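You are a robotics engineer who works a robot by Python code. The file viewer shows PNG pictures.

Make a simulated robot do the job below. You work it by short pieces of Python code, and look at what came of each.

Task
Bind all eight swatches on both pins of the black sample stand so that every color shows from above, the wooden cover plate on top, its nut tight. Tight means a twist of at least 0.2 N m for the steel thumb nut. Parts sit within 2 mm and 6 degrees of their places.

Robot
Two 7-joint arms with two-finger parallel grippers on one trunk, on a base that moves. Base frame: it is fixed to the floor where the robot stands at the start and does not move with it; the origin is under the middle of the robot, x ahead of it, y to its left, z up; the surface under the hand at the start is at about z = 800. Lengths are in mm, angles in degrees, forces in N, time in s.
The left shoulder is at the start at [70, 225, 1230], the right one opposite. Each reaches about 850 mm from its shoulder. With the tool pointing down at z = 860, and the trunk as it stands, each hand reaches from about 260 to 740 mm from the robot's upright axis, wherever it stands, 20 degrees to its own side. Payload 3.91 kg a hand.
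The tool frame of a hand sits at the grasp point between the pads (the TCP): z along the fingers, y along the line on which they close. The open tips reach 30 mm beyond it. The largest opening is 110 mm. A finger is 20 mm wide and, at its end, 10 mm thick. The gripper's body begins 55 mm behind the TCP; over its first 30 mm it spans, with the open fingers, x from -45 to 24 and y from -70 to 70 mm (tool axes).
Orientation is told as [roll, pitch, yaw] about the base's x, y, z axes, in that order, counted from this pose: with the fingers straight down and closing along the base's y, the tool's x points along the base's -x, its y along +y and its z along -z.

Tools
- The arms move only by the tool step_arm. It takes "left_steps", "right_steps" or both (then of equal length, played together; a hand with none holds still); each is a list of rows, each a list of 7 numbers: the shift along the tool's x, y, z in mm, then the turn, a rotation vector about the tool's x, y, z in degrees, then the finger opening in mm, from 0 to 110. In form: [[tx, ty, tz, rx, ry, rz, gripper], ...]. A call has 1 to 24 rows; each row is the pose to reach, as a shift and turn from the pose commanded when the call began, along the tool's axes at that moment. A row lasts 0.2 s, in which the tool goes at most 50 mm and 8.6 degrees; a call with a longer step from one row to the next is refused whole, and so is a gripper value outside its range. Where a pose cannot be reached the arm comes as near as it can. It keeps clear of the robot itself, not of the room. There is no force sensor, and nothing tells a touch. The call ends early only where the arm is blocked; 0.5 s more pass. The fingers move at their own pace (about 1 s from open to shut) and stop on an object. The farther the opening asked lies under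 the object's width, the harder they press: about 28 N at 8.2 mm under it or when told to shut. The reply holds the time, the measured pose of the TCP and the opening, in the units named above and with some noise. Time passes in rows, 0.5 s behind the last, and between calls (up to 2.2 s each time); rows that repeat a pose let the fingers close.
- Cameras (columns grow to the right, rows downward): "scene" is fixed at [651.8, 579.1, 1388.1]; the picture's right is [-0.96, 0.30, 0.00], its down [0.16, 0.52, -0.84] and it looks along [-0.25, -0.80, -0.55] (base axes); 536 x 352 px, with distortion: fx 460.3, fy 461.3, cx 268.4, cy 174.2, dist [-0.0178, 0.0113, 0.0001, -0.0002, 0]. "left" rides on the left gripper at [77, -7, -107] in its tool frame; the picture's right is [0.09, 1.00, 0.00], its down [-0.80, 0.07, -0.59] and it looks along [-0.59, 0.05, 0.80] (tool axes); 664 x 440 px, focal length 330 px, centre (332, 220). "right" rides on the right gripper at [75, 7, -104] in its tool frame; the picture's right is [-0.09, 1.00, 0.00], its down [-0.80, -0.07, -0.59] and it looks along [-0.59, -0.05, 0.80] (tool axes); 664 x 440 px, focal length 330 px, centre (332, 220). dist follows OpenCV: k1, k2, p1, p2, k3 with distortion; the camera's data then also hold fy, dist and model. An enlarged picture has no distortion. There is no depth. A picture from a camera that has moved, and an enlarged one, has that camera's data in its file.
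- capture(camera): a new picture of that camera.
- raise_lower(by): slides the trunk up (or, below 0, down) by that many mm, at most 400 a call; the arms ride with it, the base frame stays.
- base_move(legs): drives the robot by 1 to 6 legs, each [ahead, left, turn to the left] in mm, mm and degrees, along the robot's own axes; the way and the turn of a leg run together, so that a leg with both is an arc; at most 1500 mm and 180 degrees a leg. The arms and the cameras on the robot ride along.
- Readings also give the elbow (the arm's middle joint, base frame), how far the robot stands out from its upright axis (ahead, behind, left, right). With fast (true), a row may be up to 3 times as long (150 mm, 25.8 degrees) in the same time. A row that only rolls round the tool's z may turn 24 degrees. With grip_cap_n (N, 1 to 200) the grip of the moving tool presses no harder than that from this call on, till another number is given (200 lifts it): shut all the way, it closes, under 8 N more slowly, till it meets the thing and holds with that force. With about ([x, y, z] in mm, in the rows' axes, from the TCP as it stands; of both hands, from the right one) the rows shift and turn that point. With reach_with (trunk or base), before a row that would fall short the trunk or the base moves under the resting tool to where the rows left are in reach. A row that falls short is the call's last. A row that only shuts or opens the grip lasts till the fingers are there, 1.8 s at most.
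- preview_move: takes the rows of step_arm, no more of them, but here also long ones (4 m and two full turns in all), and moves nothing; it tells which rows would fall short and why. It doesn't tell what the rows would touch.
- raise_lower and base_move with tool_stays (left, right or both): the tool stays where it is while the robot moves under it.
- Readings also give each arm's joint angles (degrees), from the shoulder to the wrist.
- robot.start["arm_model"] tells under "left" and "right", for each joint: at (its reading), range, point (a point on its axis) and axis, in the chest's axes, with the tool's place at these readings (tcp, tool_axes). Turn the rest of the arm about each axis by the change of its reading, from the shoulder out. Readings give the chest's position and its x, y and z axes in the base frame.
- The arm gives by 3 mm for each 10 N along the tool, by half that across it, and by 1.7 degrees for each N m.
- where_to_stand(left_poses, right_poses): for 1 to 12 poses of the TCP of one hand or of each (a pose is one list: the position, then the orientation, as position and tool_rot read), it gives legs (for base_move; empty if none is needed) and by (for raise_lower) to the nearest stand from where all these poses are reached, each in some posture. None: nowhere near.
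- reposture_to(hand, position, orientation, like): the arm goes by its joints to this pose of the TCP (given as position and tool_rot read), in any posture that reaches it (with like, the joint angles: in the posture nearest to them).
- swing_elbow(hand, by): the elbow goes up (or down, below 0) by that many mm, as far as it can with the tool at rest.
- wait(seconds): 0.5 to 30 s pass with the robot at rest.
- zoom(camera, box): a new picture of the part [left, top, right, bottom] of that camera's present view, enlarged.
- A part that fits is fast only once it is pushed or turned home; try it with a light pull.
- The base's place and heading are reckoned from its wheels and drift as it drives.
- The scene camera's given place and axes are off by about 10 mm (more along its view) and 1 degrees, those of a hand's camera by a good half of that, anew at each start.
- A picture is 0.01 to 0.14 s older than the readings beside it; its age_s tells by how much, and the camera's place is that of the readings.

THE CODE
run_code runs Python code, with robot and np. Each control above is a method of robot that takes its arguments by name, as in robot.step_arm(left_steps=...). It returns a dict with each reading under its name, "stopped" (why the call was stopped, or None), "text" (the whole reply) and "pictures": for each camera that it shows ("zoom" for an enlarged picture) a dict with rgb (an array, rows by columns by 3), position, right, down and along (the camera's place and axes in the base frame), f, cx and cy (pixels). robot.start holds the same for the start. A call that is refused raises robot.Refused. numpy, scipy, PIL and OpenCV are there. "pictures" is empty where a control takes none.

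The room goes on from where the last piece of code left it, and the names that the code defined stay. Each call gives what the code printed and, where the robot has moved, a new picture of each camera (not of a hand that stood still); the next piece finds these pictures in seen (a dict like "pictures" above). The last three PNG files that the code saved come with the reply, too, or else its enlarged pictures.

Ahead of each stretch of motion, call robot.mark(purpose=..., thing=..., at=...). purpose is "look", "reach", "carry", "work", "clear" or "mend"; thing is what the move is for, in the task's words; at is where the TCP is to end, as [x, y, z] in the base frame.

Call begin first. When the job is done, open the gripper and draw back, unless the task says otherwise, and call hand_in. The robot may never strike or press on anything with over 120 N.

Request:
begin()

```text
The code runs in /workdir/runs/start0.
time_s: 0.0
left_position: [458.0, 165.7, 1135.4]
left_tool_rot: [0.0, 0.0, -0.1]
left_gripper_width: 110.2
left_joint angles: [134.7, 35.4, -115.5, 104.9, -83.8, 34.6, 153.3]
left_elbow: [255.7, 383.2, 1404.2]
right_position: [395.1, -200.6, 1089.4]
right_tool_rot: [0.1, 0.0, 0.0]
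right_gripper_width: 110.1
right_joint angles: [132.8, 49.8, -114.1, 123.3, -83.8, 27.4, 159.3]
right_elbow: [230.5, -441.9, 1364.9]
trunk travel left (down, up): [-725.0, 215.0]
robot x, y, heading: [3.2, -2.5, -0.3]
stands out: [509.0, 265.0, 458.0, 516.0]
chest position: [3.9, 0.4, 1230.6]
chest axes: [[1.0, 0.0, -0.0038], [0.0, 1.0, 0.0003], [0.0038, -0.0003, 1.0]]
at 0 s; pictures: scene, right, left
```

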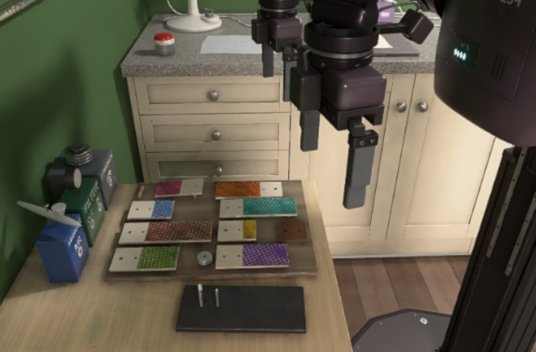

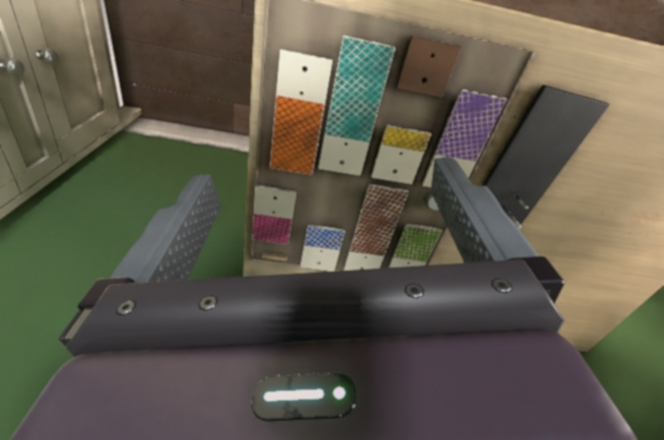

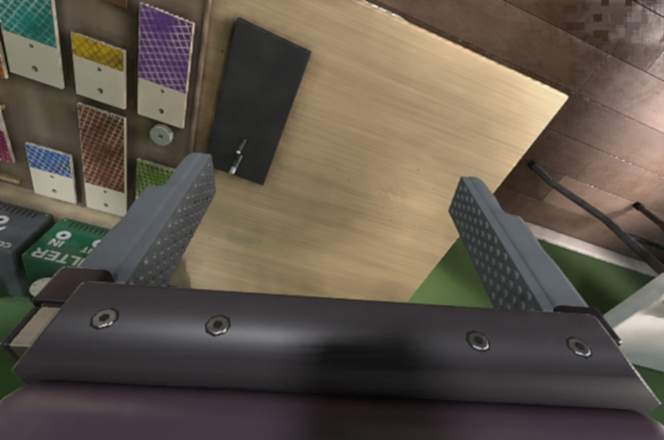

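```python
from PIL import Image
import cv2, pickle
print(robot.start.keys())
for k,v in robot.start['pictures'].items():
    print(k,{a:(b if a!='rgb' else b.shape) for a,b in v.items()})
print(robot.start['arm_model'])
Z={}
Z['s1']=robot.zoom(camera='scene',box=[95,165,325,345])['pictures']['zoom']
Z['s2']=robot.zoom(camera='scene',box=[170,270,320,345])['pictures']['zoom']
Z['s3']=robot.zoom(camera='scene',box=[100,170,225,285])['pictures']['zoom']
for k,v in Z.items():
    print(k,{a:(b if a!='rgb' else b.shape) for a,b in v.items()})
    Image.fromarray(v['rgb']).save(k+'.png')
```

```text
dict_keys(['stopped', 'text', 'time_s', 'left_position', 'left_tool_rot', 'left_gripper_width', 'left_joint angles', 'left_elbow', 'right_position', 'right_tool_rot', 'right_gripper_width', 'right_joint angles', 'right_elbow', 'trunk travel left (down, up)', 'robot x, y, heading', 'stands out', 'chest position', 'chest axes', 'pictures', 'arm_model'])
scene {'position': array([ 651.8,  579.1, 1388.1]), 'right': array([-0.9552,  0.296 ,  0.    ]), 'down': array([ 0.1622,  0.5233, -0.8366]), 'along': array([-0.2476, -0.7991, -0.5479]), 'f': 460.3, 'cx': 268.4, 'cy': 174.2, 'fy': 461.3, 'dist': array([-0.0178,  0.0113,  0.0001, -0.0002,  0.    ]), 'model': 'radial', 'age_s': 0.085, 'rgb': (352, 536, 3)}
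right {'position': array([ 319.3, -194.4, 1193.3]), 'right': array([0.0895, 0.996 , 0.0016]), 'down': array([ 0.8015, -0.073 ,  0.5936]), 'along': array([ 0.5913, -0.0519, -0.8048]), 'f': 330.2, 'cx': 332.0, 'cy': 220.0, 'age_s': 0.093, 'rgb': (440, 664, 3)}
left {'position': array([ 381.6,  158.7, 1241.7]), 'right': array([-8.89e-02,  9.96e-01,  1.00e-04]), 'down': array([0.8018, 0.0714, 0.5933]), 'along': array([ 0.591 ,  0.0528, -0.805 ]), 'f': 330.2, 'cx': 332.0, 'cy': 220.0, 'age_s': 0.073, 'rgb': (440, 664, 3)}
{'left': {'at': [134.68, 35.39, -115.5, 104.9, -83.75, 34.58, 153.26], 'range': [[-66.0, 170.0], [-23.0, 147.0], [-147.0, 147.0], [2.0, 144.0], [-84.0, 84.0], [-115.0, 115.0], [-172.0, 172.0]], 'point': [[65.4, 155.3, 0.4], [65.4, 225.3, 0.4], [117.3, 277.5, 52.1], [252.1, 384.4, 174.2], [410.1, 146.7, 161.2], [448.5, 165.9, 99.7], [448.9, 165.9, 44.7]], 'axis': [[0.0, -1.0, 0.0003], [-0.7058, 0.0002, 0.7084], [-0.5775, -0.5793, -0.5752], [0.4604, 0.3508, -0.8155], [-0.7315, -0.3706, -0.5724], [-0.4499, 0.8931, -0.0033], [-0.0067, 0.0003, 1.0]], 'slides': [False, False, False, False, False, False, False], 'tcp': [449.8, 165.8, -90.3], 'tool_axes': [[-1.0, 0.0, -0.0067], [0.0, 1.0, -0.0003], [0.0067, -0.0003, -1.0]]}, 'right': {'at': [132.78, 49.76, -114.09, 123.28, -83.78, 27.4, 159.28], 'range': [[-66.0, 170.0], [-23.0, 147.0], [-147.0, 147.0], [2.0, 144.0], [-84.0, 84.0], [-115.0, 115.0], [-172.0, 172.0]], 'point': [[65.4, -154.7, 0.5], [65.4, -224.7, 0.5], [107.9, -293.3, 40.2], [222.9, -441.8, 136.2], [353.3, -188.3, 118.7], [386.0, -200.5, 52.3], [386.3, -200.5, -2.7]], 'axis': [[0.0, -1.0, 0.0003], [0.6819, -0.0002, -0.7314], [0.4725, -0.7633, 0.4407], [-0.3946, 0.2639, 0.8801], [0.8274, -0.3145, 0.4653], [0.3544, 0.9351, 0.0018], [0.006, -0.0004, -1.0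]], 'slides': [False, False, False, False, False, False, False], 'tcp': [387.1, -200.6, -137.7], 'tool_axes': [[-1.0, 0.0008, -0.006], [0.0008, 1.0, -0.0004], [0.006, -0.0004, -1.0]]}}
s1 {'position': array([ 651.8,  579.1, 1388.1]), 'right': array([-0.9552,  0.296 ,  0.    ]), 'down': array([ 0.1622,  0.5233, -0.8366]), 'along': array([-0.2476, -0.7991, -0.5479]), 'f': 895.9, 'cx': 382.1, 'cy': 17.8, 'age_s': 0.085, 'rgb': (351, 536, 3)}
s2 {'position': array([ 651.8,  579.1, 1388.1]), 'right': array([-0.9552,  0.296 ,  0.    ]), 'down': array([ 0.1622,  0.5233, -0.8366]), 'along': array([-0.2476, -0.7991, -0.5479]), 'f': 1640.2, 'cx': 351.5, 'cy': -288.0, 'age_s': 0.085, 'rgb': (351, 536, 3)}
s3 {'position': array([ 651.8,  579.1, 1388.1]), 'right': array([-0.9552,  0.296 ,  0.    ]), 'down': array([ 0.1622,  0.5233, -0.8366]), 'along': array([-0.2476, -0.7991, -0.5479]), 'f': 1403.1, 'cx': 591.4, 'cy': 12.8, 'age_s': 0.085, 'rgb': (351, 536, 3)}
at 0 s; pictures: s1.png, s2.png, s3.png
```

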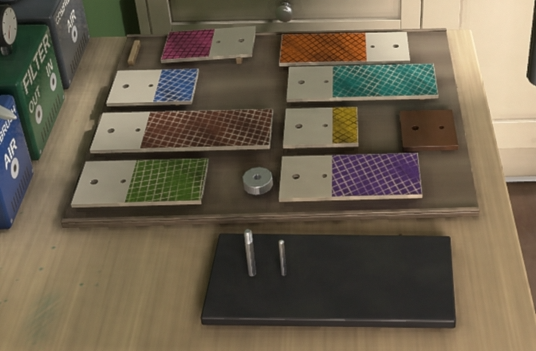

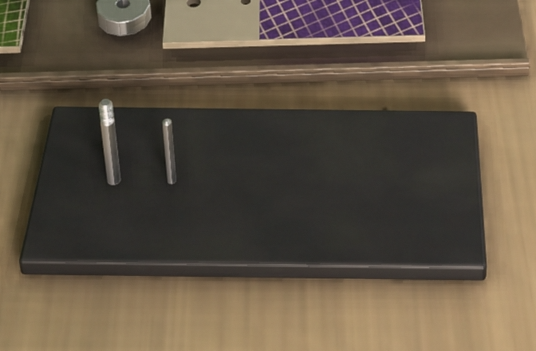

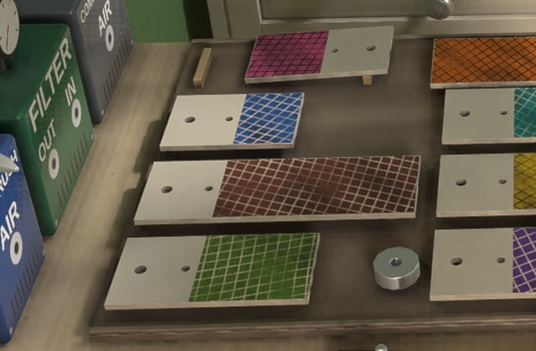

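```python
Z['r1']=robot.zoom(camera='right',box=[240,10,560,280])['pictures']['zoom']
Z['l1']=robot.zoom(camera='left',box=[0,0,330,220])['pictures']['zoom']
Z['s4']=robot.zoom(camera='scene',box=[205,170,325,280])['pictures']['zoom']
for k in ['r1','l1','s4']:
    v=Z[k]
    print(k,{a:(b if a!='rgb' else b.shape) for a,b in v.items()})
    Image.fromarray(v['rgb']).resize((v['rgb'].shape[1]*2,v['rgb'].shape[0]*2),Image.LANCZOS).save(k+'.png')
```

```text
r1 {'position': array([ 319.3, -194.4, 1193.3]), 'right': array([0.0895, 0.996 , 0.0016]), 'down': array([ 0.8015, -0.073 ,  0.5936]), 'along': array([ 0.5913, -0.0519, -0.8048]), 'f': 538.1, 'cx': 221.2, 'cy': 342.2, 'age_s': 0.093, 'rgb': (440, 664, 3)}
l1 {'position': array([ 381.6,  158.7, 1241.7]), 'right': array([-8.89e-02,  9.96e-01,  1.00e-04]), 'down': array([0.8018, 0.0714, 0.5933]), 'along': array([ 0.591 ,  0.0528, -0.805 ]), 'f': 660.4, 'cx': 664.0, 'cy': 440.0, 'age_s': 0.073, 'rgb': (440, 664, 3)}
s4 {'position': array([ 651.8,  579.1, 1388.1]), 'right': array([-0.9552,  0.296 ,  0.    ]), 'down': array([ 0.1622,  0.5233, -0.8366]), 'along': array([-0.2476, -0.7991, -0.5479]), 'f': 1470.7, 'cx': 278.7, 'cy': 13.1, 'age_s': 0.085, 'rgb': (351, 536, 3)}
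at 0 s; pictures: r1.png, l1.png, s4.png
```

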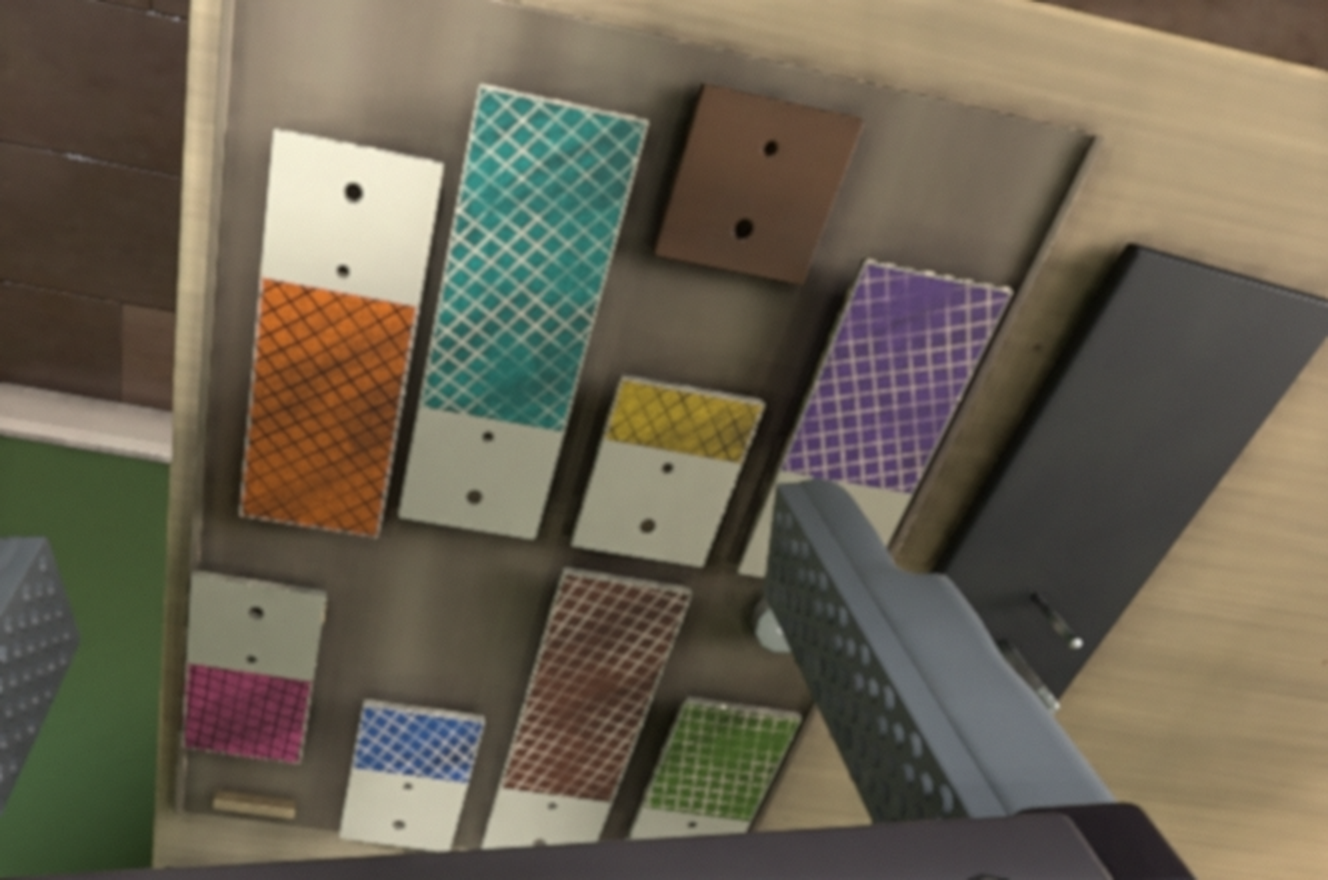

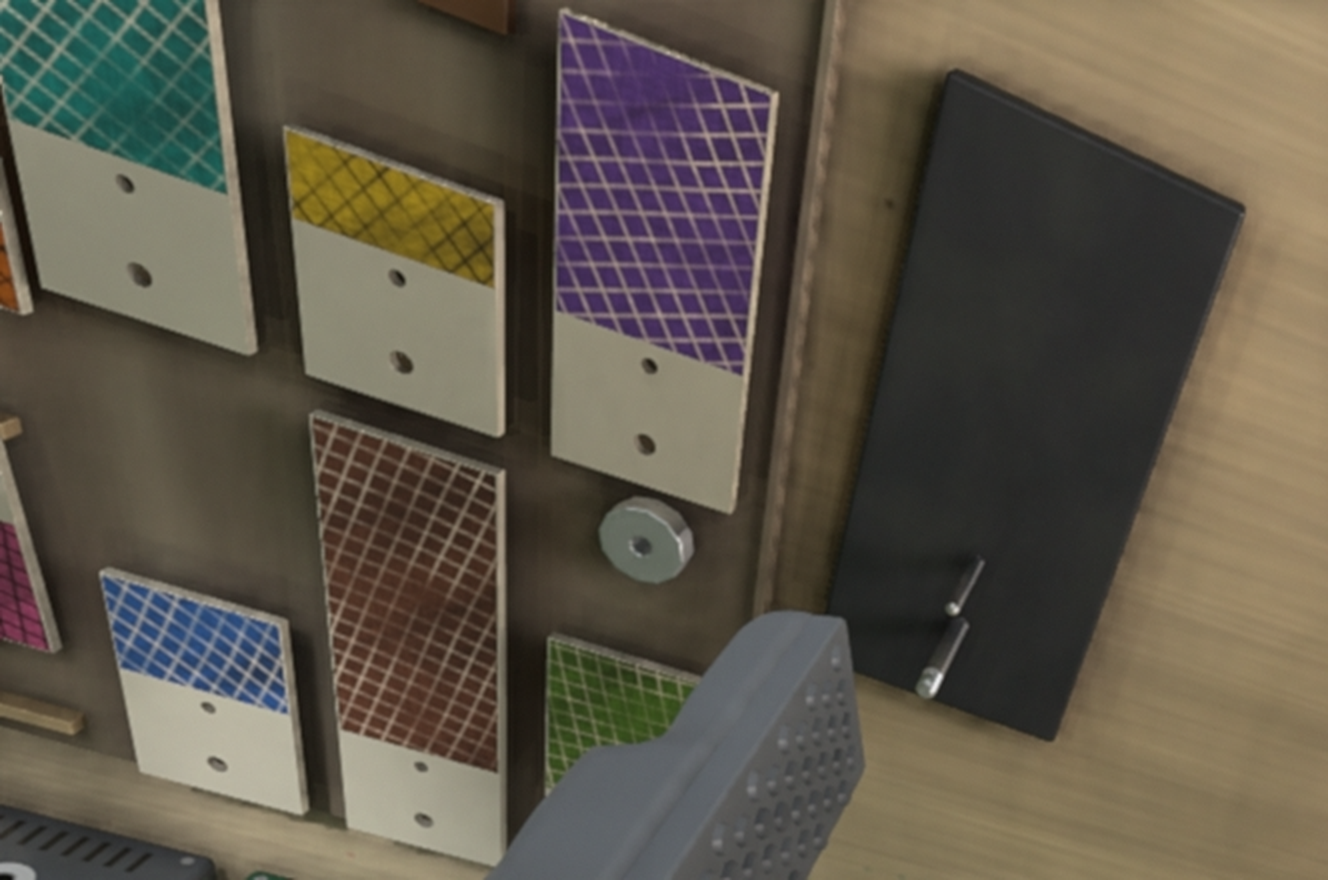

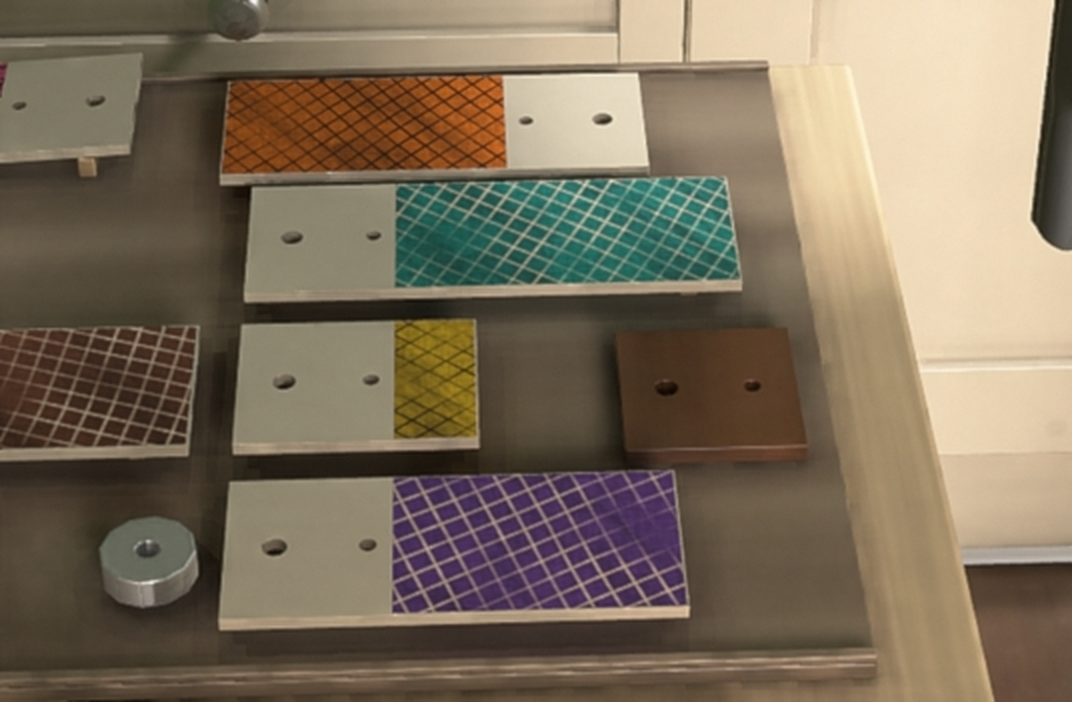

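```python
import time
from scipy.spatial.transform import Rotation as Rot
from scipy.optimize import least_squares
np.set_printoptions(precision=2,suppress=True,linewidth=150)
def Rc(p):
    M=np.array([p['right'],p['down'],p['along']]).T
    u,s,vt=np.linalg.svd(M); return u@vt
def nrm(p,u,v): return np.array([(u-p['cx'])/p['f'],(v-p['cy'])/p['f']])
def ray(p,u,v):
    d=Rc(p)@np.r_[nrm(p,u,v),1]; return d/np.linalg.norm(d)
def tri(os,ds):
    A=np.zeros((3,3));b=np.zeros(3)
    for o,d in zip(os,ds):
        P=np.eye(3)-np.outer(d,d);A+=P;b+=P@o
    X=np.linalg.solve(A,b)
    return X,[np.linalg.norm(np.cross(X-o,d)) for o,d in zip(os,ds)]
obs={'r1':(2,dict(orange_B=(353,191),orange_s=(343,271),teal_s=(488,436),teal_B=(474,497),yellow_s=(667,468),yellow_B=(647,526),cover_s=(771,148),cover_B=(743,229),pink_B=(256,612),pink_s=(251,659),blue_s=(408,786),blue_B=(399,825),brown_s=(552,805),green_s=(692,825),thin_tip=(1076,643),thin_base=(1036,597))),
'l1':(2,dict(teal_s=(125,183),teal_B=(139,274),yellow_s=(397,278),yellow_B=(401,362),purple_s=(650,366),purple_B=(646,444),blue_s=(208,707),blue_B=(217,764),brown_s=(421,766),brown_B=(423,820),nut=(640,545),thin_tip=(951,609),thin_base=(980,561),thick_tip=(926,690),thick_base=(961,623))),
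's4':(2,dict(orange_s=(526,120),orange_B=(602,119),teal_B=(291,237),teal_s=(373,236),yellow_B=(284,381),yellow_s=(371,379),purple_B=(274,547),purple_s=(367,545),cover_B=(666,387),cover_s=(752,386),nut=(147,548))),
's3':(1,dict(pink_s=(335,50),pink_B=(371,48),blue_B=(190,120),blue_s=(229,119),brown_B=(167,190),brown_s=(208,188),green_B=(140,269),green_s=(185,268))),
's2':(1,dict(thick_tip=(106,101),thick_base=(114,182),thin_tip=(167,121),thin_base=(171,182)))}
F={}
for k,(s,d) in obs.items():
    for n,(u,v) in d.items(): F.setdefault(n,[]).append((Z[k]['position'],ray(Z[k],u/s,v/s),k))
P0={}
for n,l in sorted(F.items()):
    if len(l)>1:
        X,e=tri([a[0] for a in l],[a[1] for a in l]);P0[n]=X;print(n,X,np.array(e),[a[2] for a in l])
```

```text
blue_B [ 691.22 -248.61  795.71] [4.84 3.47 6.66] ['r1', 'l1', 's3']
blue_s [ 665.18 -241.3   796.  ] [4.91 3.64 6.63] ['r1', 'l1', 's3']
brown_B [ 710.5  -179.04  791.08] [4.61 4.61] ['l1', 's3']
brown_s [ 685.58 -170.97  794.66] [4.91 2.55 6.33] ['r1', 'l1', 's3']
cover_B [417.18 -92.37 789.39] [8.86 8.86] ['r1', 's4']
cover_s [391.58 -84.65 789.04] [9.02 9.02] ['r1', 's4']
green_s [706.17 -99.   793.05] [6.27 6.27] ['r1', 's3']
nut [581.11 -64.18 793.99] [4.54 4.54] ['l1', 's4']
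orange_B [ 392.5  -228.31  796.15] [7.24 7.24] ['r1', 's4']
orange_s [ 418.18 -235.32  796.88] [7.29 7.29] ['r1', 's4']
pink_B [ 558.17 -293.91  796.61] [5.89 5.89] ['r1', 's3']
pink_s [ 583.71 -301.4   795.14] [5.68 5.68] ['r1', 's3']
purple_B [545.38 -55.67 791.73] [4.39 4.39] ['l1', 's4']
purple_s [519.24 -49.14 791.03] [4.5 4.5] ['l1', 's4']
teal_B [ 508.91 -197.41  798.11] [7.38 4.88 7.71] ['r1', 'l1', 's4']
teal_s [ 483.05 -190.06  798.12] [7.77 5.17 7.99] ['r1', 'l1', 's4']
thick_base [606.3   43.62 783.83] [4.47 4.47] ['l1', 's2']
thick_tip [605.54  43.84 837.85] [4.48 4.48] ['l1', 's2']
thin_base [585.33  49.51 784.23] [9.66 0.78 9.17] ['r1', 'l1', 's2']
thin_tip [584.61  48.15 823.58] [8.44 0.86 9.28] ['r1', 'l1', 's2']
yellow_B [ 528.65 -127.05  796.61] [7.93 3.61 8.13] ['r1', 'l1', 's4']
yellow_s [ 502.85 -119.7   796.87] [8.41 3.91 8.36] ['r1', 'l1', 's4']
at 0 s; pictures: none, as the robot has not moved
```

```python
def mosaic(cam,box,S=4.0,base=None):
    """undistorted high-res picture made of zoom tiles"""
    W,H=(536,352) if cam=='scene' else (664,440)
    f0,cx0,cy0=(460.3,268.4,174.2) if cam=='scene' else (330.2,332,220)
    tw,th=W/S,H/S
    l,t,r,b=box
    nx=int(np.ceil((r-l)/(tw*0.92)));ny=int(np.ceil((b-t)/(th*0.92)))
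    xs=np.linspace(l,max(l,r-tw),nx) if nx>1 else [ (l+r-tw)/2 ]
    ys=np.linspace(t,max(t,b-th),ny) if ny>1 else [ (t+b-th)/2 ]
    ow,oh=int((r-l)*S),int((b-t)*S)
    out=np.zeros((oh,ow,3),np.float32);wt=np.zeros((oh,ow),np.float32)
    f=f0*S;cx=(cx0-l)*S;cy=(cy0-t)*S
    for x in xs:
        for y in ys:
            x=min(max(x,0),W-tw);y=min(max(y,0),H-th)
            p=robot.zoom(camera=cam,box=[float(x),float(y),float(x+tw),float(y+th)])['pictures']['zoom']
            k=f/p['f']
            M=np.array([[k,0,cx-k*p['cx']],[0,k,cy-k*p['cy']]])
            h,w=p['rgb'].shape[:2]
            m=np.minimum.outer(np.minimum(np.arange(h),np.arange(h)[::-1]),np.minimum(np.arange(w),np.arange(w)[::-1])).astype(np.float32)
            m=np.clip(m-1,0.001,20)
            mw=cv2.warpAffine(m,M,(ow,oh))
            out+=cv2.warpAffine(p['rgb'].astype(np.float32),M,(ow,oh),flags=cv2.INTER_CUBIC,borderMode=cv2.BORDER_REPLICATE)*mw[...,None];wt+=mw
    q=dict(p);q.update(rgb=np.clip(out/np.maximum(wt,1e-6)[...,None],0,255).astype(np.uint8),f=f,cx=cx,cy=cy,cam=cam)
    return q
t0=time.time()
MS=mosaic('scene',[95,165,325,345],5.5)
MR=mosaic('right',[240,10,620,285],4)
ML=mosaic('left',[0,0,330,220],4)
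print(time.time()-t0)
for k,v in dict(MS=MS,MR=MR,ML=ML).items():
    Image.fromarray(v['rgb']).save(k+'.png');print(k,v['rgb'].shape,v['f'],v['cx'],v['cy'],v['position'])
```

```text
30.14357018470764
MS (990, 1265, 3) 2531.65 953.6999999999998 50.59999999999994 [ 651.8  579.1 1388.1]
MR (1100, 1520, 3) 1320.8 368 840 [ 319.3 -194.4 1193.3]
ML (880, 1320, 3) 1320.8 1328 880 [ 381.6  158.7 1241.7]
at 0 s; pictures: MS.png, MR.png, ML.png
```

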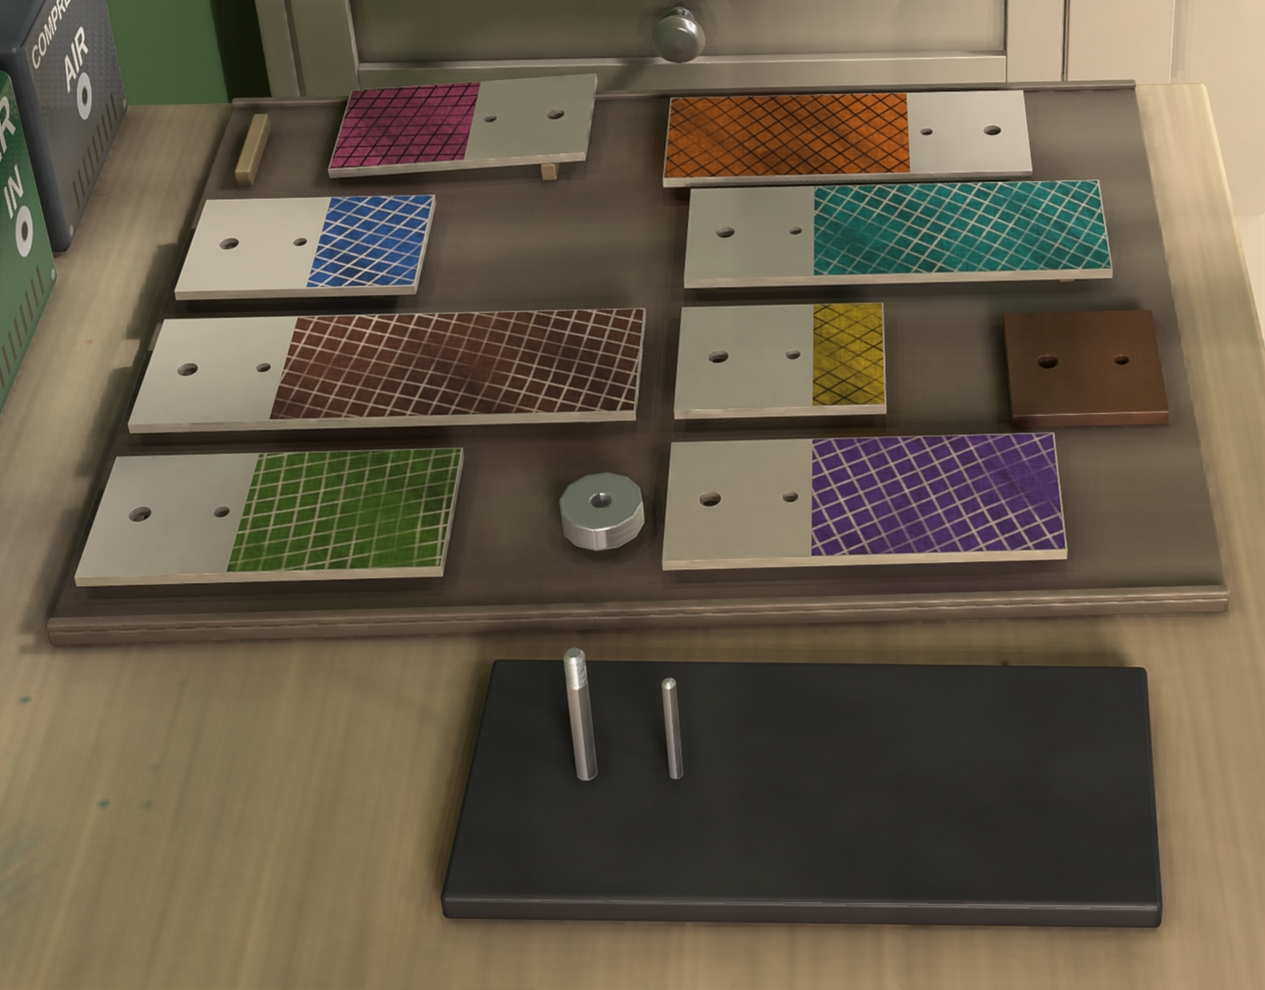

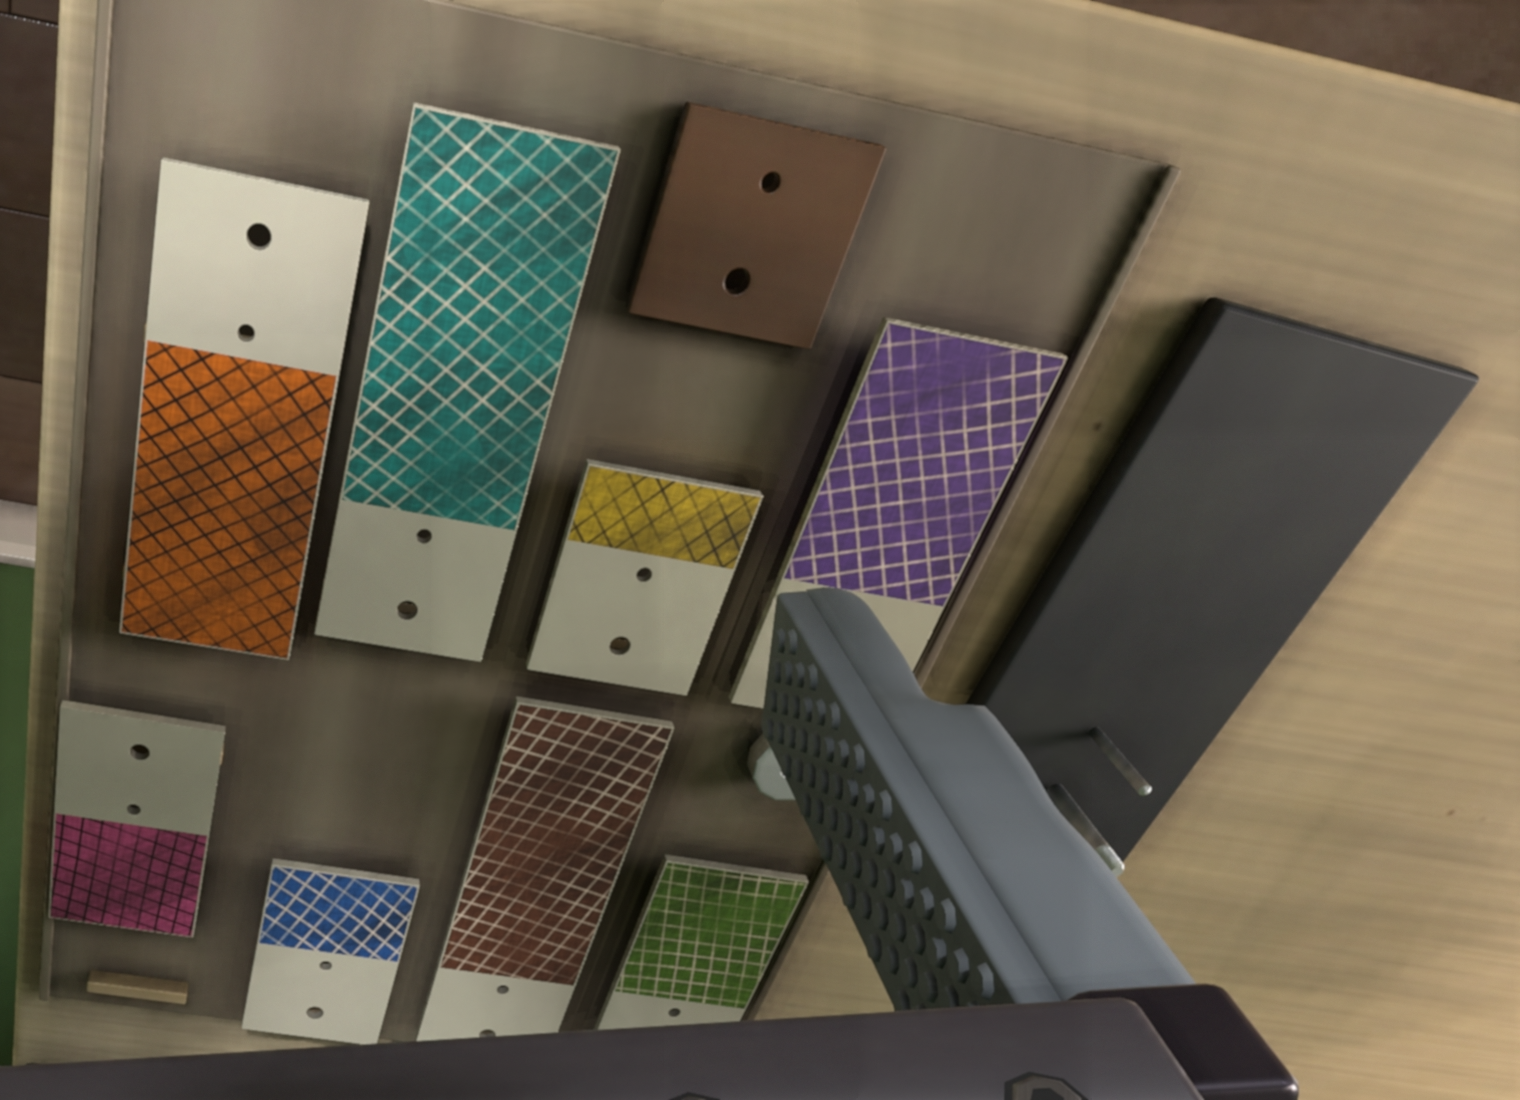

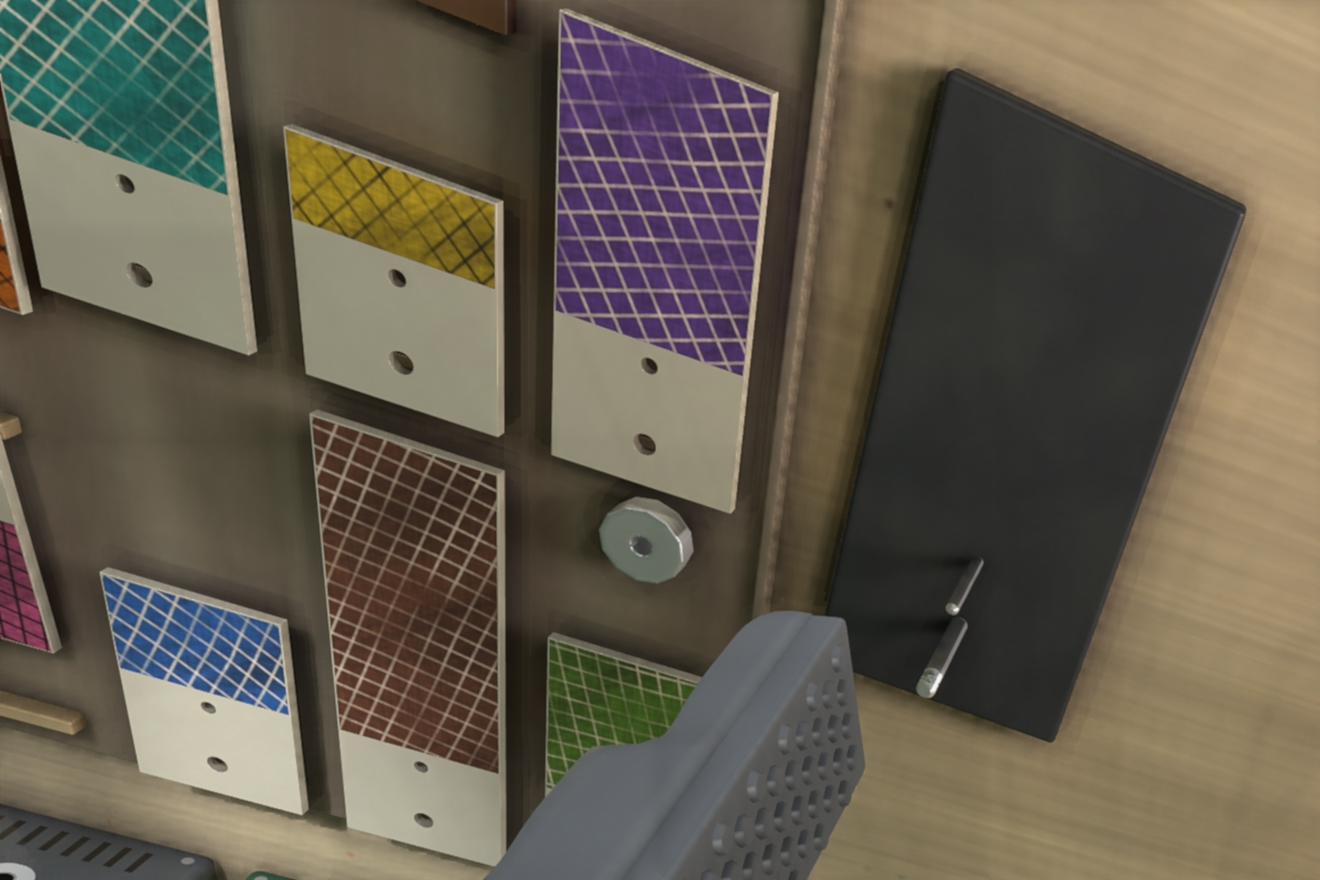

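```python
oS=dict(pink_s=(490,119),pink_B=(555,114),orange_s=(926,132),orange_B=(992,130),blue_B=(229,244),blue_s=(300,242),teal_B=(725,232),teal_s=(796,231),brown_B=(187,369),brown_s=(264,367),yellow_B=(718,356),yellow_s=(794,355),cover_B=(1047,361),cover_s=(1121,359),green_B=(140,514),green_s=(222,511),purple_B=(710,498),purple_s=(790,497),nut=(600,499),
teal_HR=(690,187),teal_HL=(685,281),teal_CR=(1099,180),teal_CL=(1112,270),yellow_HR=(681,307),yellow_HL=(675,411),yellow_CR=(883,303),yellow_CL=(886,405),purple_HR=(671,442),purple_HL=(663,560),purple_CR=(1055,433),purple_CL=(1067,549),brown_HR=(163,319),brown_HL=(129,424),brown_CR=(645,308),brown_CL=(635,411),green_HR=(116,457),green_HL=(76,577),green_CR=(463,448),green_CL=(442,566),blue_HR=(205,199),blue_HL=(175,292),blue_CR=(435,195),blue_CL=(416,286),orange_CR=(669,97),orange_CL=(664,179),orange_HR=(1024,90),orange_HL=(1031,170),pink_CR=(352,89),pink_CL=(329,169),pink_HR=(596,74),pink_HL=(585,153),cover_HR=(1004,312),cover_HL=(1013,417),cover_CR=(1152,310),cover_CL=(1168,412),
thick_tip=(574,653),thin_tip=(669,682),thick_base=(587,774),thin_base=(676,775))
oR=dict(orange_B=(259,236),orange_s=(246,333),teal_s=(424,536),teal_B=(407,610),yellow_s=(644,575),yellow_B=(620,646),cover_s=(771,182),cover_B=(737,281),pink_B=(140,752),pink_s=(134,810),blue_s=(326,965),blue_B=(315,1013),brown_s=(502,989),green_s=(674,1013),
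orange_HR=(162,160),orange_HL=(368,202),orange_CR=(121,633),orange_CL=(289,659),teal_CR=(414,106),teal_CL=(618,151),teal_HR=(316,634),teal_HL=(482,660),yellow_CR=(588,464),yellow_CL=(762,496),yellow_HR=(528,668),yellow_HL=(687,694),purple_CR=(888,322),purple_CL=(1066,359),purple_HR=(732,703),brown_CR=(518,703),brown_CL=(672,727),green_CR=(667,862),green_CL=(807,882),blue_CR=(273,866),blue_CL=(418,885),blue_HR=(244,1028),pink_HR=(62,707),pink_HL=(224,731),pink_CR=(50,917),pink_CL=(192,936),cover_CR=(688,104),cover_CL=(885,148),cover_HR=(631,313),cover_HL=(811,346),thin_tip=(1147,791),thin_base=(1097,732))
oL=dict(teal_s=(125,183),teal_B=(140,275),yellow_s=(397,278),yellow_B=(401,363),purple_s=(650,366),purple_B=(645,444),blue_s=(208,707),blue_B=(217,764),brown_s=(421,766),brown_B=(423,820),nut=(640,545),thin_tip=(951,610),thin_base=(978,563),thick_tip=(926,691),thick_base=(959,624),
teal_HR=(42,288),teal_HL=(249,352),yellow_CR=(285,129),yellow_CL=(496,203),yellow_HR=(306,372),yellow_HL=(497,435),purple_CR=(560,12),purple_CL=(772,95),purple_HR=(552,455),purple_HL=(729,511),brown_CR=(310,415),brown_CL=(498,473),brown_HR=(348,827),green_CR=(548,638),blue_CR=(100,573),blue_CL=(282,623),blue_HR=(140,772),blue_HL=(302,813))
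views=[(MS,oS,10,1.0),(MR,oR,4,0.5),(ML,oL,4,0.5)]
names=sorted(n for n in set(oS)|set(oR)|set(oL) if sum(n in v[1] for v in views)>1)
X0=np.array([tri([v[0]['position'] for v in views if n in v[1]],[ray(v[0],*v[1][n]) for v in views if n in v[1]])[0] for n in names])
def proj(R,t,p,X):
    c=(np.atleast_2d(X)-t)@R
    return np.c_[p['cx']+p['f']*c[:,0]/c[:,2],p['cy']+p['f']*c[:,1]/c[:,2]]
flat=[i for i,n in enumerate(names) if n.split('_')[0] in('teal','yellow','purple','brown','green','blue')]
def res(x):
    r=[];X=x[18:].reshape(-1,3)
    for i,(p,o,st,sr) in enumerate(views):
        d=x[6*i:6*i+6];R=Rot.from_rotvec(d[3:],degrees=True).as_matrix()@Rc(p);t=p['position']+d[:3]
        ii=[j for j,n in enumerate(names) if n in o]
        r+=list((proj(R,t,p,X[ii])-np.array([o[names[j]] for j in ii])).ravel()/1.0)
        r+=list(d[:3]/st)+list(d[3:]/sr)
    r+=list((X[flat,2]-X[flat,2].mean())/0.5)
    return np.array(r)
s=least_squares(res,np.r_[np.zeros(18),X0.ravel()])
print(s.x[:18].reshape(3,6),np.sqrt(np.mean(s.fun**2)))
P1=dict(zip(names,s.x[18:].reshape(-1,3)))
CAM0=[(Rot.from_rotvec(s.x[6*i+3:6*i+6],degrees=True).as_matrix()@Rc(v[0]),v[0]['position']+s.x[6*i:6*i+3]) for i,v in enumerate(views)]
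for n in names: print(n,P1[n])
for c in 'teal brown orange purple green pink blue yellow cover'.split():
    g=lambda a,b: np.linalg.norm(P1[c+'_'+a]-P1[c+'_'+b]) if c+'_'+a in P1 and c+'_'+b in P1 else np.nan
    d=P1.get(c+'_HR',P1.get(c+'_s'))-P1[c+'_CR']
    print(c,'L',round(g('HR','CR'),1),round(g('HL','CL'),1),'W',round(g('HR','HL'),1),round(g('CR','CL'),1),'holes',round(g('B','s'),1),'yaw',np.degrees(np.arctan2(d[1],d[0])).round(1))
```

```text
[[13.92 -9.58 -4.85 -0.36  0.29 -0.33]
 [-5.41  0.17  7.92  0.45 -0.11  0.74]
 [ 3.19  1.36 -7.14 -0.09 -0.73  0.24]] 0.4859598076004806
blue_B [ 694.73 -241.71  803.13]
blue_CL [ 630.92 -194.89  802.78]
blue_CR [ 616.47 -249.79  803.38]
blue_HL [ 715.62 -217.78  802.98]
blue_HR [ 701.18 -272.62  803.41]
blue_s [ 668.91 -234.73  803.13]
brown_B [ 714.1  -170.87  803.24]
brown_CL [ 567.37 -101.86  802.86]
brown_CR [ 552.79 -156.4   803.37]
brown_HR [ 720.67 -201.97  803.25]
brown_s [ 688.14 -163.92  803.11]
cover_B [419.77 -91.02 797.27]
cover_CL [388.12 -53.13 796.46]
cover_CR [ 372.99 -108.07  796.5 ]
cover_HL [440.57 -66.97 796.2 ]
cover_HR [ 426.04 -121.49  797.94]
cover_s [394.07 -83.93 797.46]
green_CL [641.79 -45.93 803.22]
green_CR [ 627.33 -100.4   803.33]
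green_s [707.37 -92.96 803.3 ]
nut [587.59 -58.9  805.39]
orange_B [ 395.56 -227.33  803.25]
orange_CL [ 529.1 -233.9  803.1]
orange_CR [ 514.84 -289.    803.4 ]
orange_HL [ 389.36 -196.3   803.21]
orange_HR [ 374.28 -250.98  803.52]
orange_s [ 421.4  -234.4   802.96]
pink_B [ 561.9  -291.01  803.37]
pink_CL [ 653.45 -287.25  797.89]
pink_CR [ 638.37 -341.38  798.64]
pink_HL [ 555.45 -259.89  803.6 ]
pink_HR [ 540.71 -314.34  804.19]
pink_s [ 587.61 -298.03  801.74]
purple_B [552.53 -50.59 803.38]
purple_CL [447.72   6.92 803.37]
purple_CR [432.87 -47.56 803.38]
purple_HL [573.34 -27.25 803.16]
purple_HR [559.03 -81.84 803.33]
purple_s [527.01 -43.57 803.21]
teal_B [ 514.08 -192.8   803.14]
teal_CL [ 381.84 -127.57  802.96]
teal_CR [ 366.75 -182.2   803.3 ]
teal_HL [ 534.76 -168.59  803.02]
teal_HR [ 520.53 -224.    803.56]
teal_s [ 488.2  -185.81  803.17]
thick_base [612.41  45.18 794.86]
thick_tip [612.23  45.41 845.39]
thin_base [587.37  53.87 795.37]
thin_tip [587.04  53.28 833.81]
yellow_B [ 533.33 -121.76  803.31]
yellow_CL [483.54 -78.89 803.12]
yellow_CR [ 469.06 -133.72  803.04]
yellow_HL [554.09 -97.88 803.14]
yellow_HR [ 539.41 -153.02  803.13]
yellow_s [ 507.53 -114.75  803.22]
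teal L 159.4 158.3 W 57.2 56.7 holes 26.8 yaw -15.2
brown L 174.0 nan W nan 56.5 holes 26.9 yaw -15.2
orange L 145.6 144.7 W 56.7 56.9 holes 26.8 yaw 164.9
purple L 130.7 130.2 W 56.4 56.5 holes 26.5 yaw -15.2
green L nan nan W nan 56.4 holes nan yaw 5.3
pink L 101.5 101.9 W 56.4 56.2 holes 26.7 yaw 164.5
blue L 87.7 87.7 W 56.7 56.8 holes 26.7 yaw -15.1
yellow L 73.0 73.1 W 57.1 56.7 holes 26.7 yaw -15.3
cover L 54.7 54.2 W 56.4 57.0 holes 26.7 yaw -14.2
at 0 s; pictures: none, as the robot has not moved
```

```python
def up(p,k=2): return Image.fromarray(p['rgb']).resize((p['rgb'].shape[1]*k,p['rgb'].shape[0]*k),Image.BICUBIC)
def crop(p,box,k,name=None,grid=20):
    from PIL import ImageDraw
    im=Image.fromarray(p['rgb']).crop(box).resize(((box[2]-box[0])*k,(box[3]-box[1])*k),Image.BICUBIC)
    d=ImageDraw.Draw(im)
    if grid:
        for x in range((box[0]//grid+1)*grid,box[2],grid):
            X=(x-box[0]+0.5)*k;d.line([X,0,X,8],fill=(255,255,0));d.text((X+2,8),str(x),fill=(255,255,0))
        for y in range((box[1]//grid+1)*grid,box[3],grid):
            Y=(y-box[1]+0.5)*k;d.line([0,Y,8,Y],fill=(255,255,0));d.text((10,Y-4),str(y),fill=(255,255,0))
    if name: im.save(name)
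    return im
crop(MS,(530,440,760,800),3,'a.png')
Z['s5']=robot.zoom(camera='scene',box=[0,125,170,295])['pictures']['zoom']
up(Z['s5']).save('b.png')
Z['s6']=robot.zoom(camera='scene',box=[230,0,450,220])['pictures']['zoom']
up(Z['s6']).save('c.png')
def cray(i,p,u,v):
    d=CAM0[i][0]@np.r_[nrm(p,u,v),1];return CAM0[i][1],d/np.linalg.norm(d)
def onz(od,z): o,d=od;return o+d*(z-o[2])/d[2]
def vert(od,X):
    o,d=od;t=(X[:2]-o[:2])@d[:2]/(d[:2]@d[:2]);return o+t*d
print('purple bottom',vert(cray(0,MS,664,570),P1['purple_HL']),vert(cray(0,MS,1067,559),P1['purple_CL']))
print('cover bottom',vert(cray(0,MS,1168,424),P1['cover_CL']))
for n,(a,b) in dict(st_far_R=((495,660),None),st_near_R=((1145,667),(955,70)),st_near_L=((1161,908),(1244,210)),st_far_L=((443,900),(1054,741))).items():
    print(n,onz(cray(0,MS,*a),795),None if b is None else tri(*zip(cray(0,MS,*a),cray(2,ML,*b))))
print('batten top', tri(*zip(cray(0,MS,235,172),cray(2,ML,75,718))), 'bottom',tri(*zip(cray(0,MS,236,186),cray(2,ML,75,735))))
print('spot on table',tri(*zip(cray(0,MS,1004,664),cray(2,ML,889,204),cray(1,MR,1097,427))))
```

```text
purple bottom [573.39 -27.26 798.86] [447.44   7.03 798.99]
cover bottom [387.98 -53.07 790.96]
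st_far_R [631.35  -8.3  795.  ] None
st_near_R [438.73  55.06 795.  ] (array([438.36,  56.52, 795.76]), [np.float64(0.9852037033363753), np.float64(0.9852037033363978)])
st_near_L [467.33 141.31 795.  ] (array([466.66, 140.77, 793.87]), [np.float64(0.3962267422260177), np.float64(0.39622674222596727)])
st_far_L [659.54  78.18 795.  ] (array([659.45,  77.88, 794.46]), [np.float64(0.1401960724222511), np.float64(0.14019607242223736)])
batten top (array([ 688.6 , -301.8 ,  791.52]), [np.float64(2.3486599652235327), np.float64(2.348659965223437)]) bottom (array([ 690.66, -296.54,  793.86]), [np.float64(2.4965017677735872), np.float64(2.4965017677736023)])
spot on table (array([476.84,  31.47, 784.56]), [np.float64(0.15334120903685178), np.float64(0.23162149578751504), np.float64(0.08844949817913232)])
at 0 s; pictures: a.png, b.png, c.png
```

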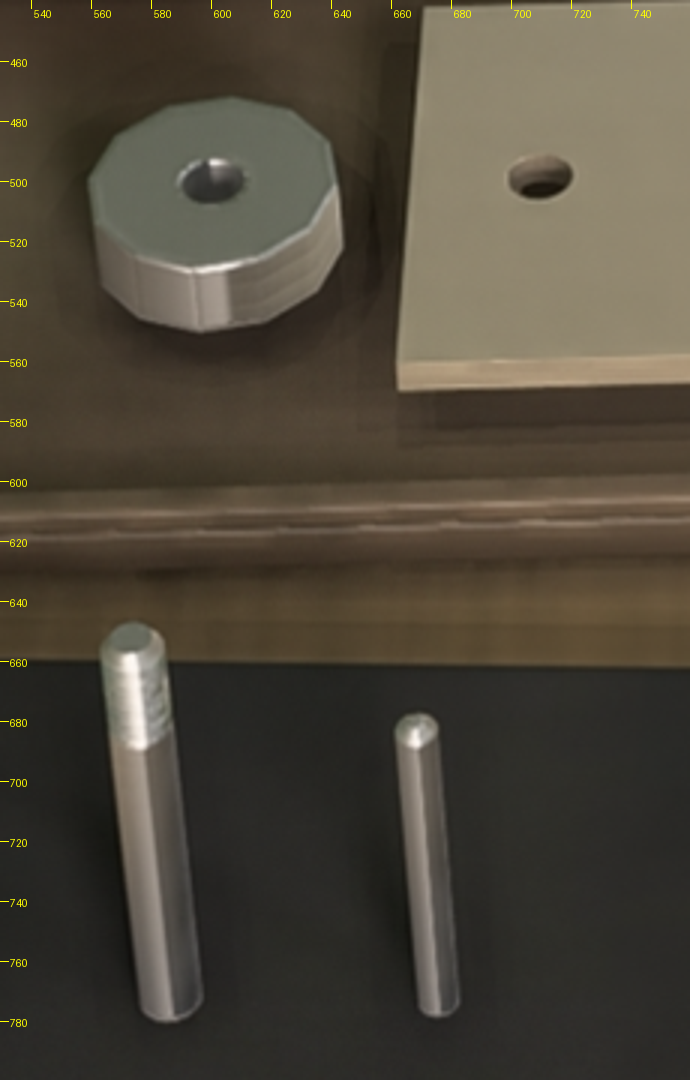

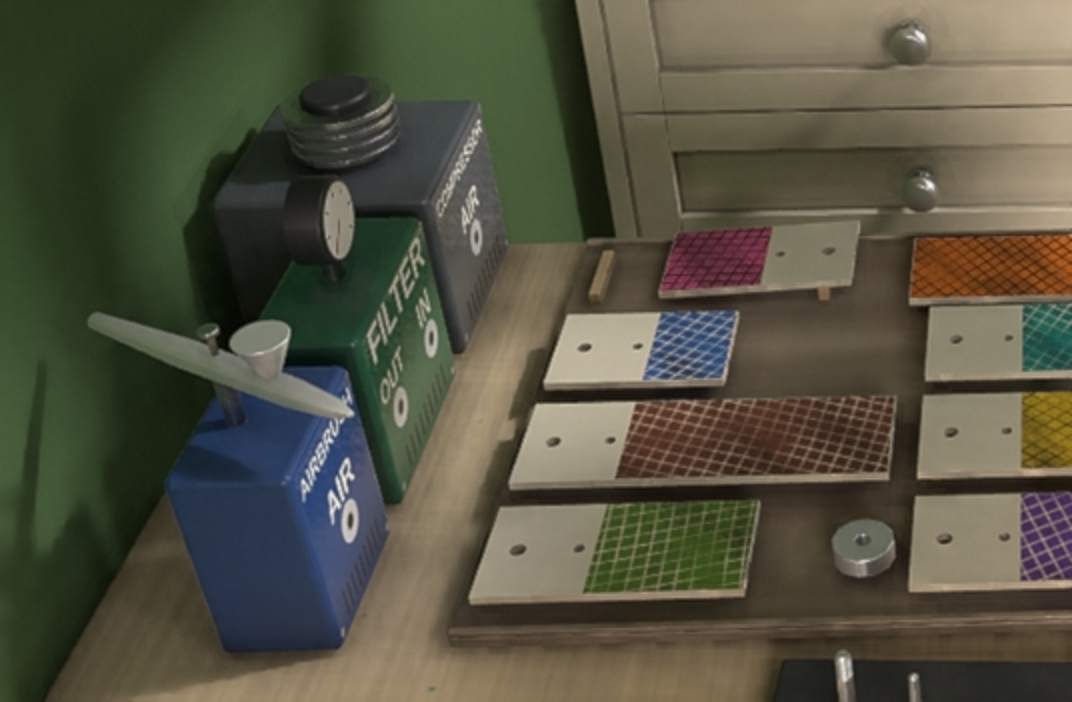

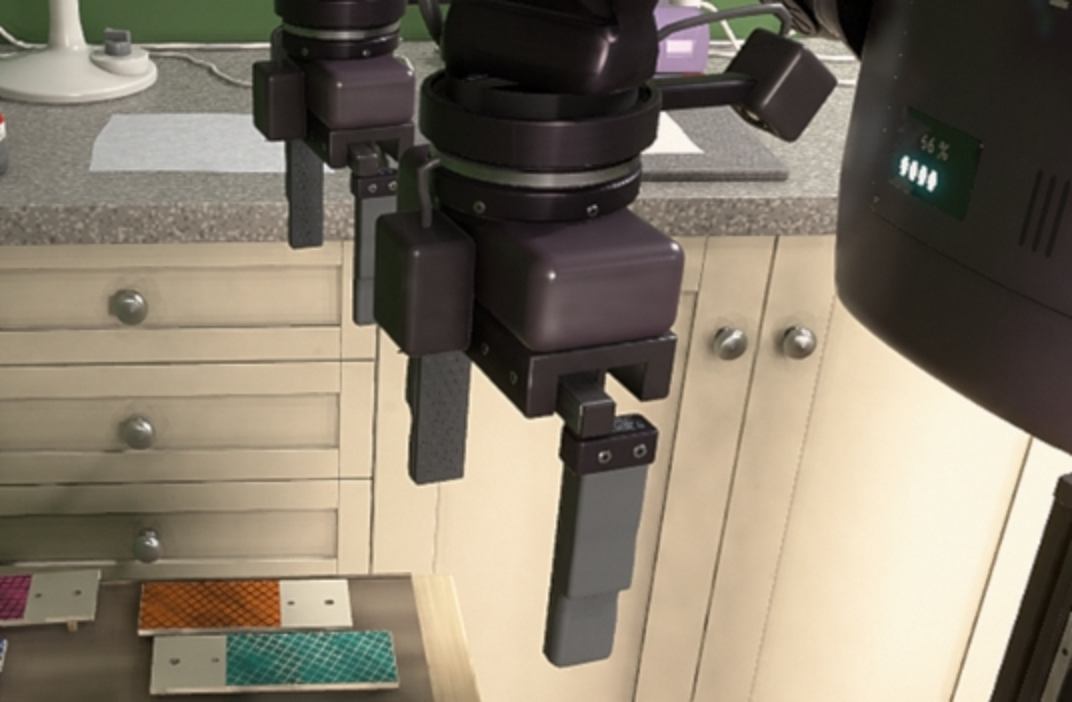

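```python
r=robot.capture(camera='right'); print(r.keys()); print(r['text'])
for i in range(4):
    r=robot.capture(camera='right'); print(r.get('right_position'),r.get('right_tool_rot'),r['pictures']['right']['position'],r['pictures']['right']['along'])
R0=np.diag([-1.,1,-1])
def Rt(rpy): return Rot.from_euler('xyz',rpy,degrees=True).as_matrix()@R0
def rpy_of(R): return Rot.from_matrix(R@R0.T).as_euler('xyz',degrees=True)
def row(p0,Ra,p1,Rb,g): return [*map(float,Ra.T@(np.array(p1)-p0)),*map(float,Rot.from_matrix(Ra.T@Rb).as_rotvec(degrees=True)),float(g)]
p0=np.array(robot.start['right_position']);Ra=Rt(robot.start['right_tool_rot'])
for n,p,y in [('brown',[675,-160,826],-15.2),('stand',[580,56,825],-18.2),('teal',[480,-184,826],-15.2),('green',[700,-91,826],-15.2),('cover',[407,-87,821],-15.2),('orangeRev',[430,-237,826],164.8),('pinkRev',[590,-298,826],164.8),('standRev',[580,56,825],161.8)]:
    rows=[row(p0,Ra,np.array(p)+[0,0,80],Rt([0,0,y]),64),row(p0,Ra,p,Rt([0,0,y]),64)]
    r=robot.preview_move(right_steps=rows);print(n,r['text'])
print(r.keys())
```

```text
dict_keys(['stopped', 'text', 'taken', 'pictures'])
taken
None None [ 319.3 -194.4 1193.3] [ 0.59 -0.05 -0.8 ]
None None [ 319.3 -194.4 1193.3] [ 0.59 -0.05 -0.8 ]
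None None [ 319.3 -194.4 1193.3] [ 0.59 -0.05 -0.8 ]
None None [ 319.3 -194.4 1193.3] [ 0.59 -0.05 -0.8 ]
brown right hand would fall short: row 2 (row 2: joint 3 at its end (1 is at the shoulder); short by 70.0 mm and 0.0 degrees; another posture of the arm reaches the last pose; with reach_with the robot looks for a place from which the rows are in reach)
stand right hand would fall short: row 2 (row 2: the arm would meet the robot's body; short by 20.0 mm and 0.0 degrees; the last pose is in reach with the trunk moved by -100.0 mm; with reach_with the robot looks for a place from which the rows are in reach)
teal every row is in reach
green right hand would fall short: row 1, 2 (row 1: joint 3 at its end (1 is at the shoulder); short by 40.0 mm and 2.0 degrees; the last pose is in reach with the trunk moved by -100.0 mm; with reach_with the robot looks for a place from which the rows are in reach)
cover right hand would fall short: row 1, 2 (row 1: joint 5, 7 at its end (1 is at the shoulder); short by 122.0 mm and 9.0 degrees; another posture of the arm reaches the last pose; with reach_with the robot looks for a place from which the rows are in reach)
orangeRev every row is in reach
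pinkRev every row is in reach
standRev right hand would fall short: row 2 (row 2: the arm would meet the robot's body; short by 10.0 mm and 0.0 degrees; another posture of the arm reaches the last pose; with reach_with the robot looks for a place from which the rows are in reach)
dict_keys(['stopped', 'text', 'right hand would fall short', 'pictures'])
at 0 s; pictures: scene
```

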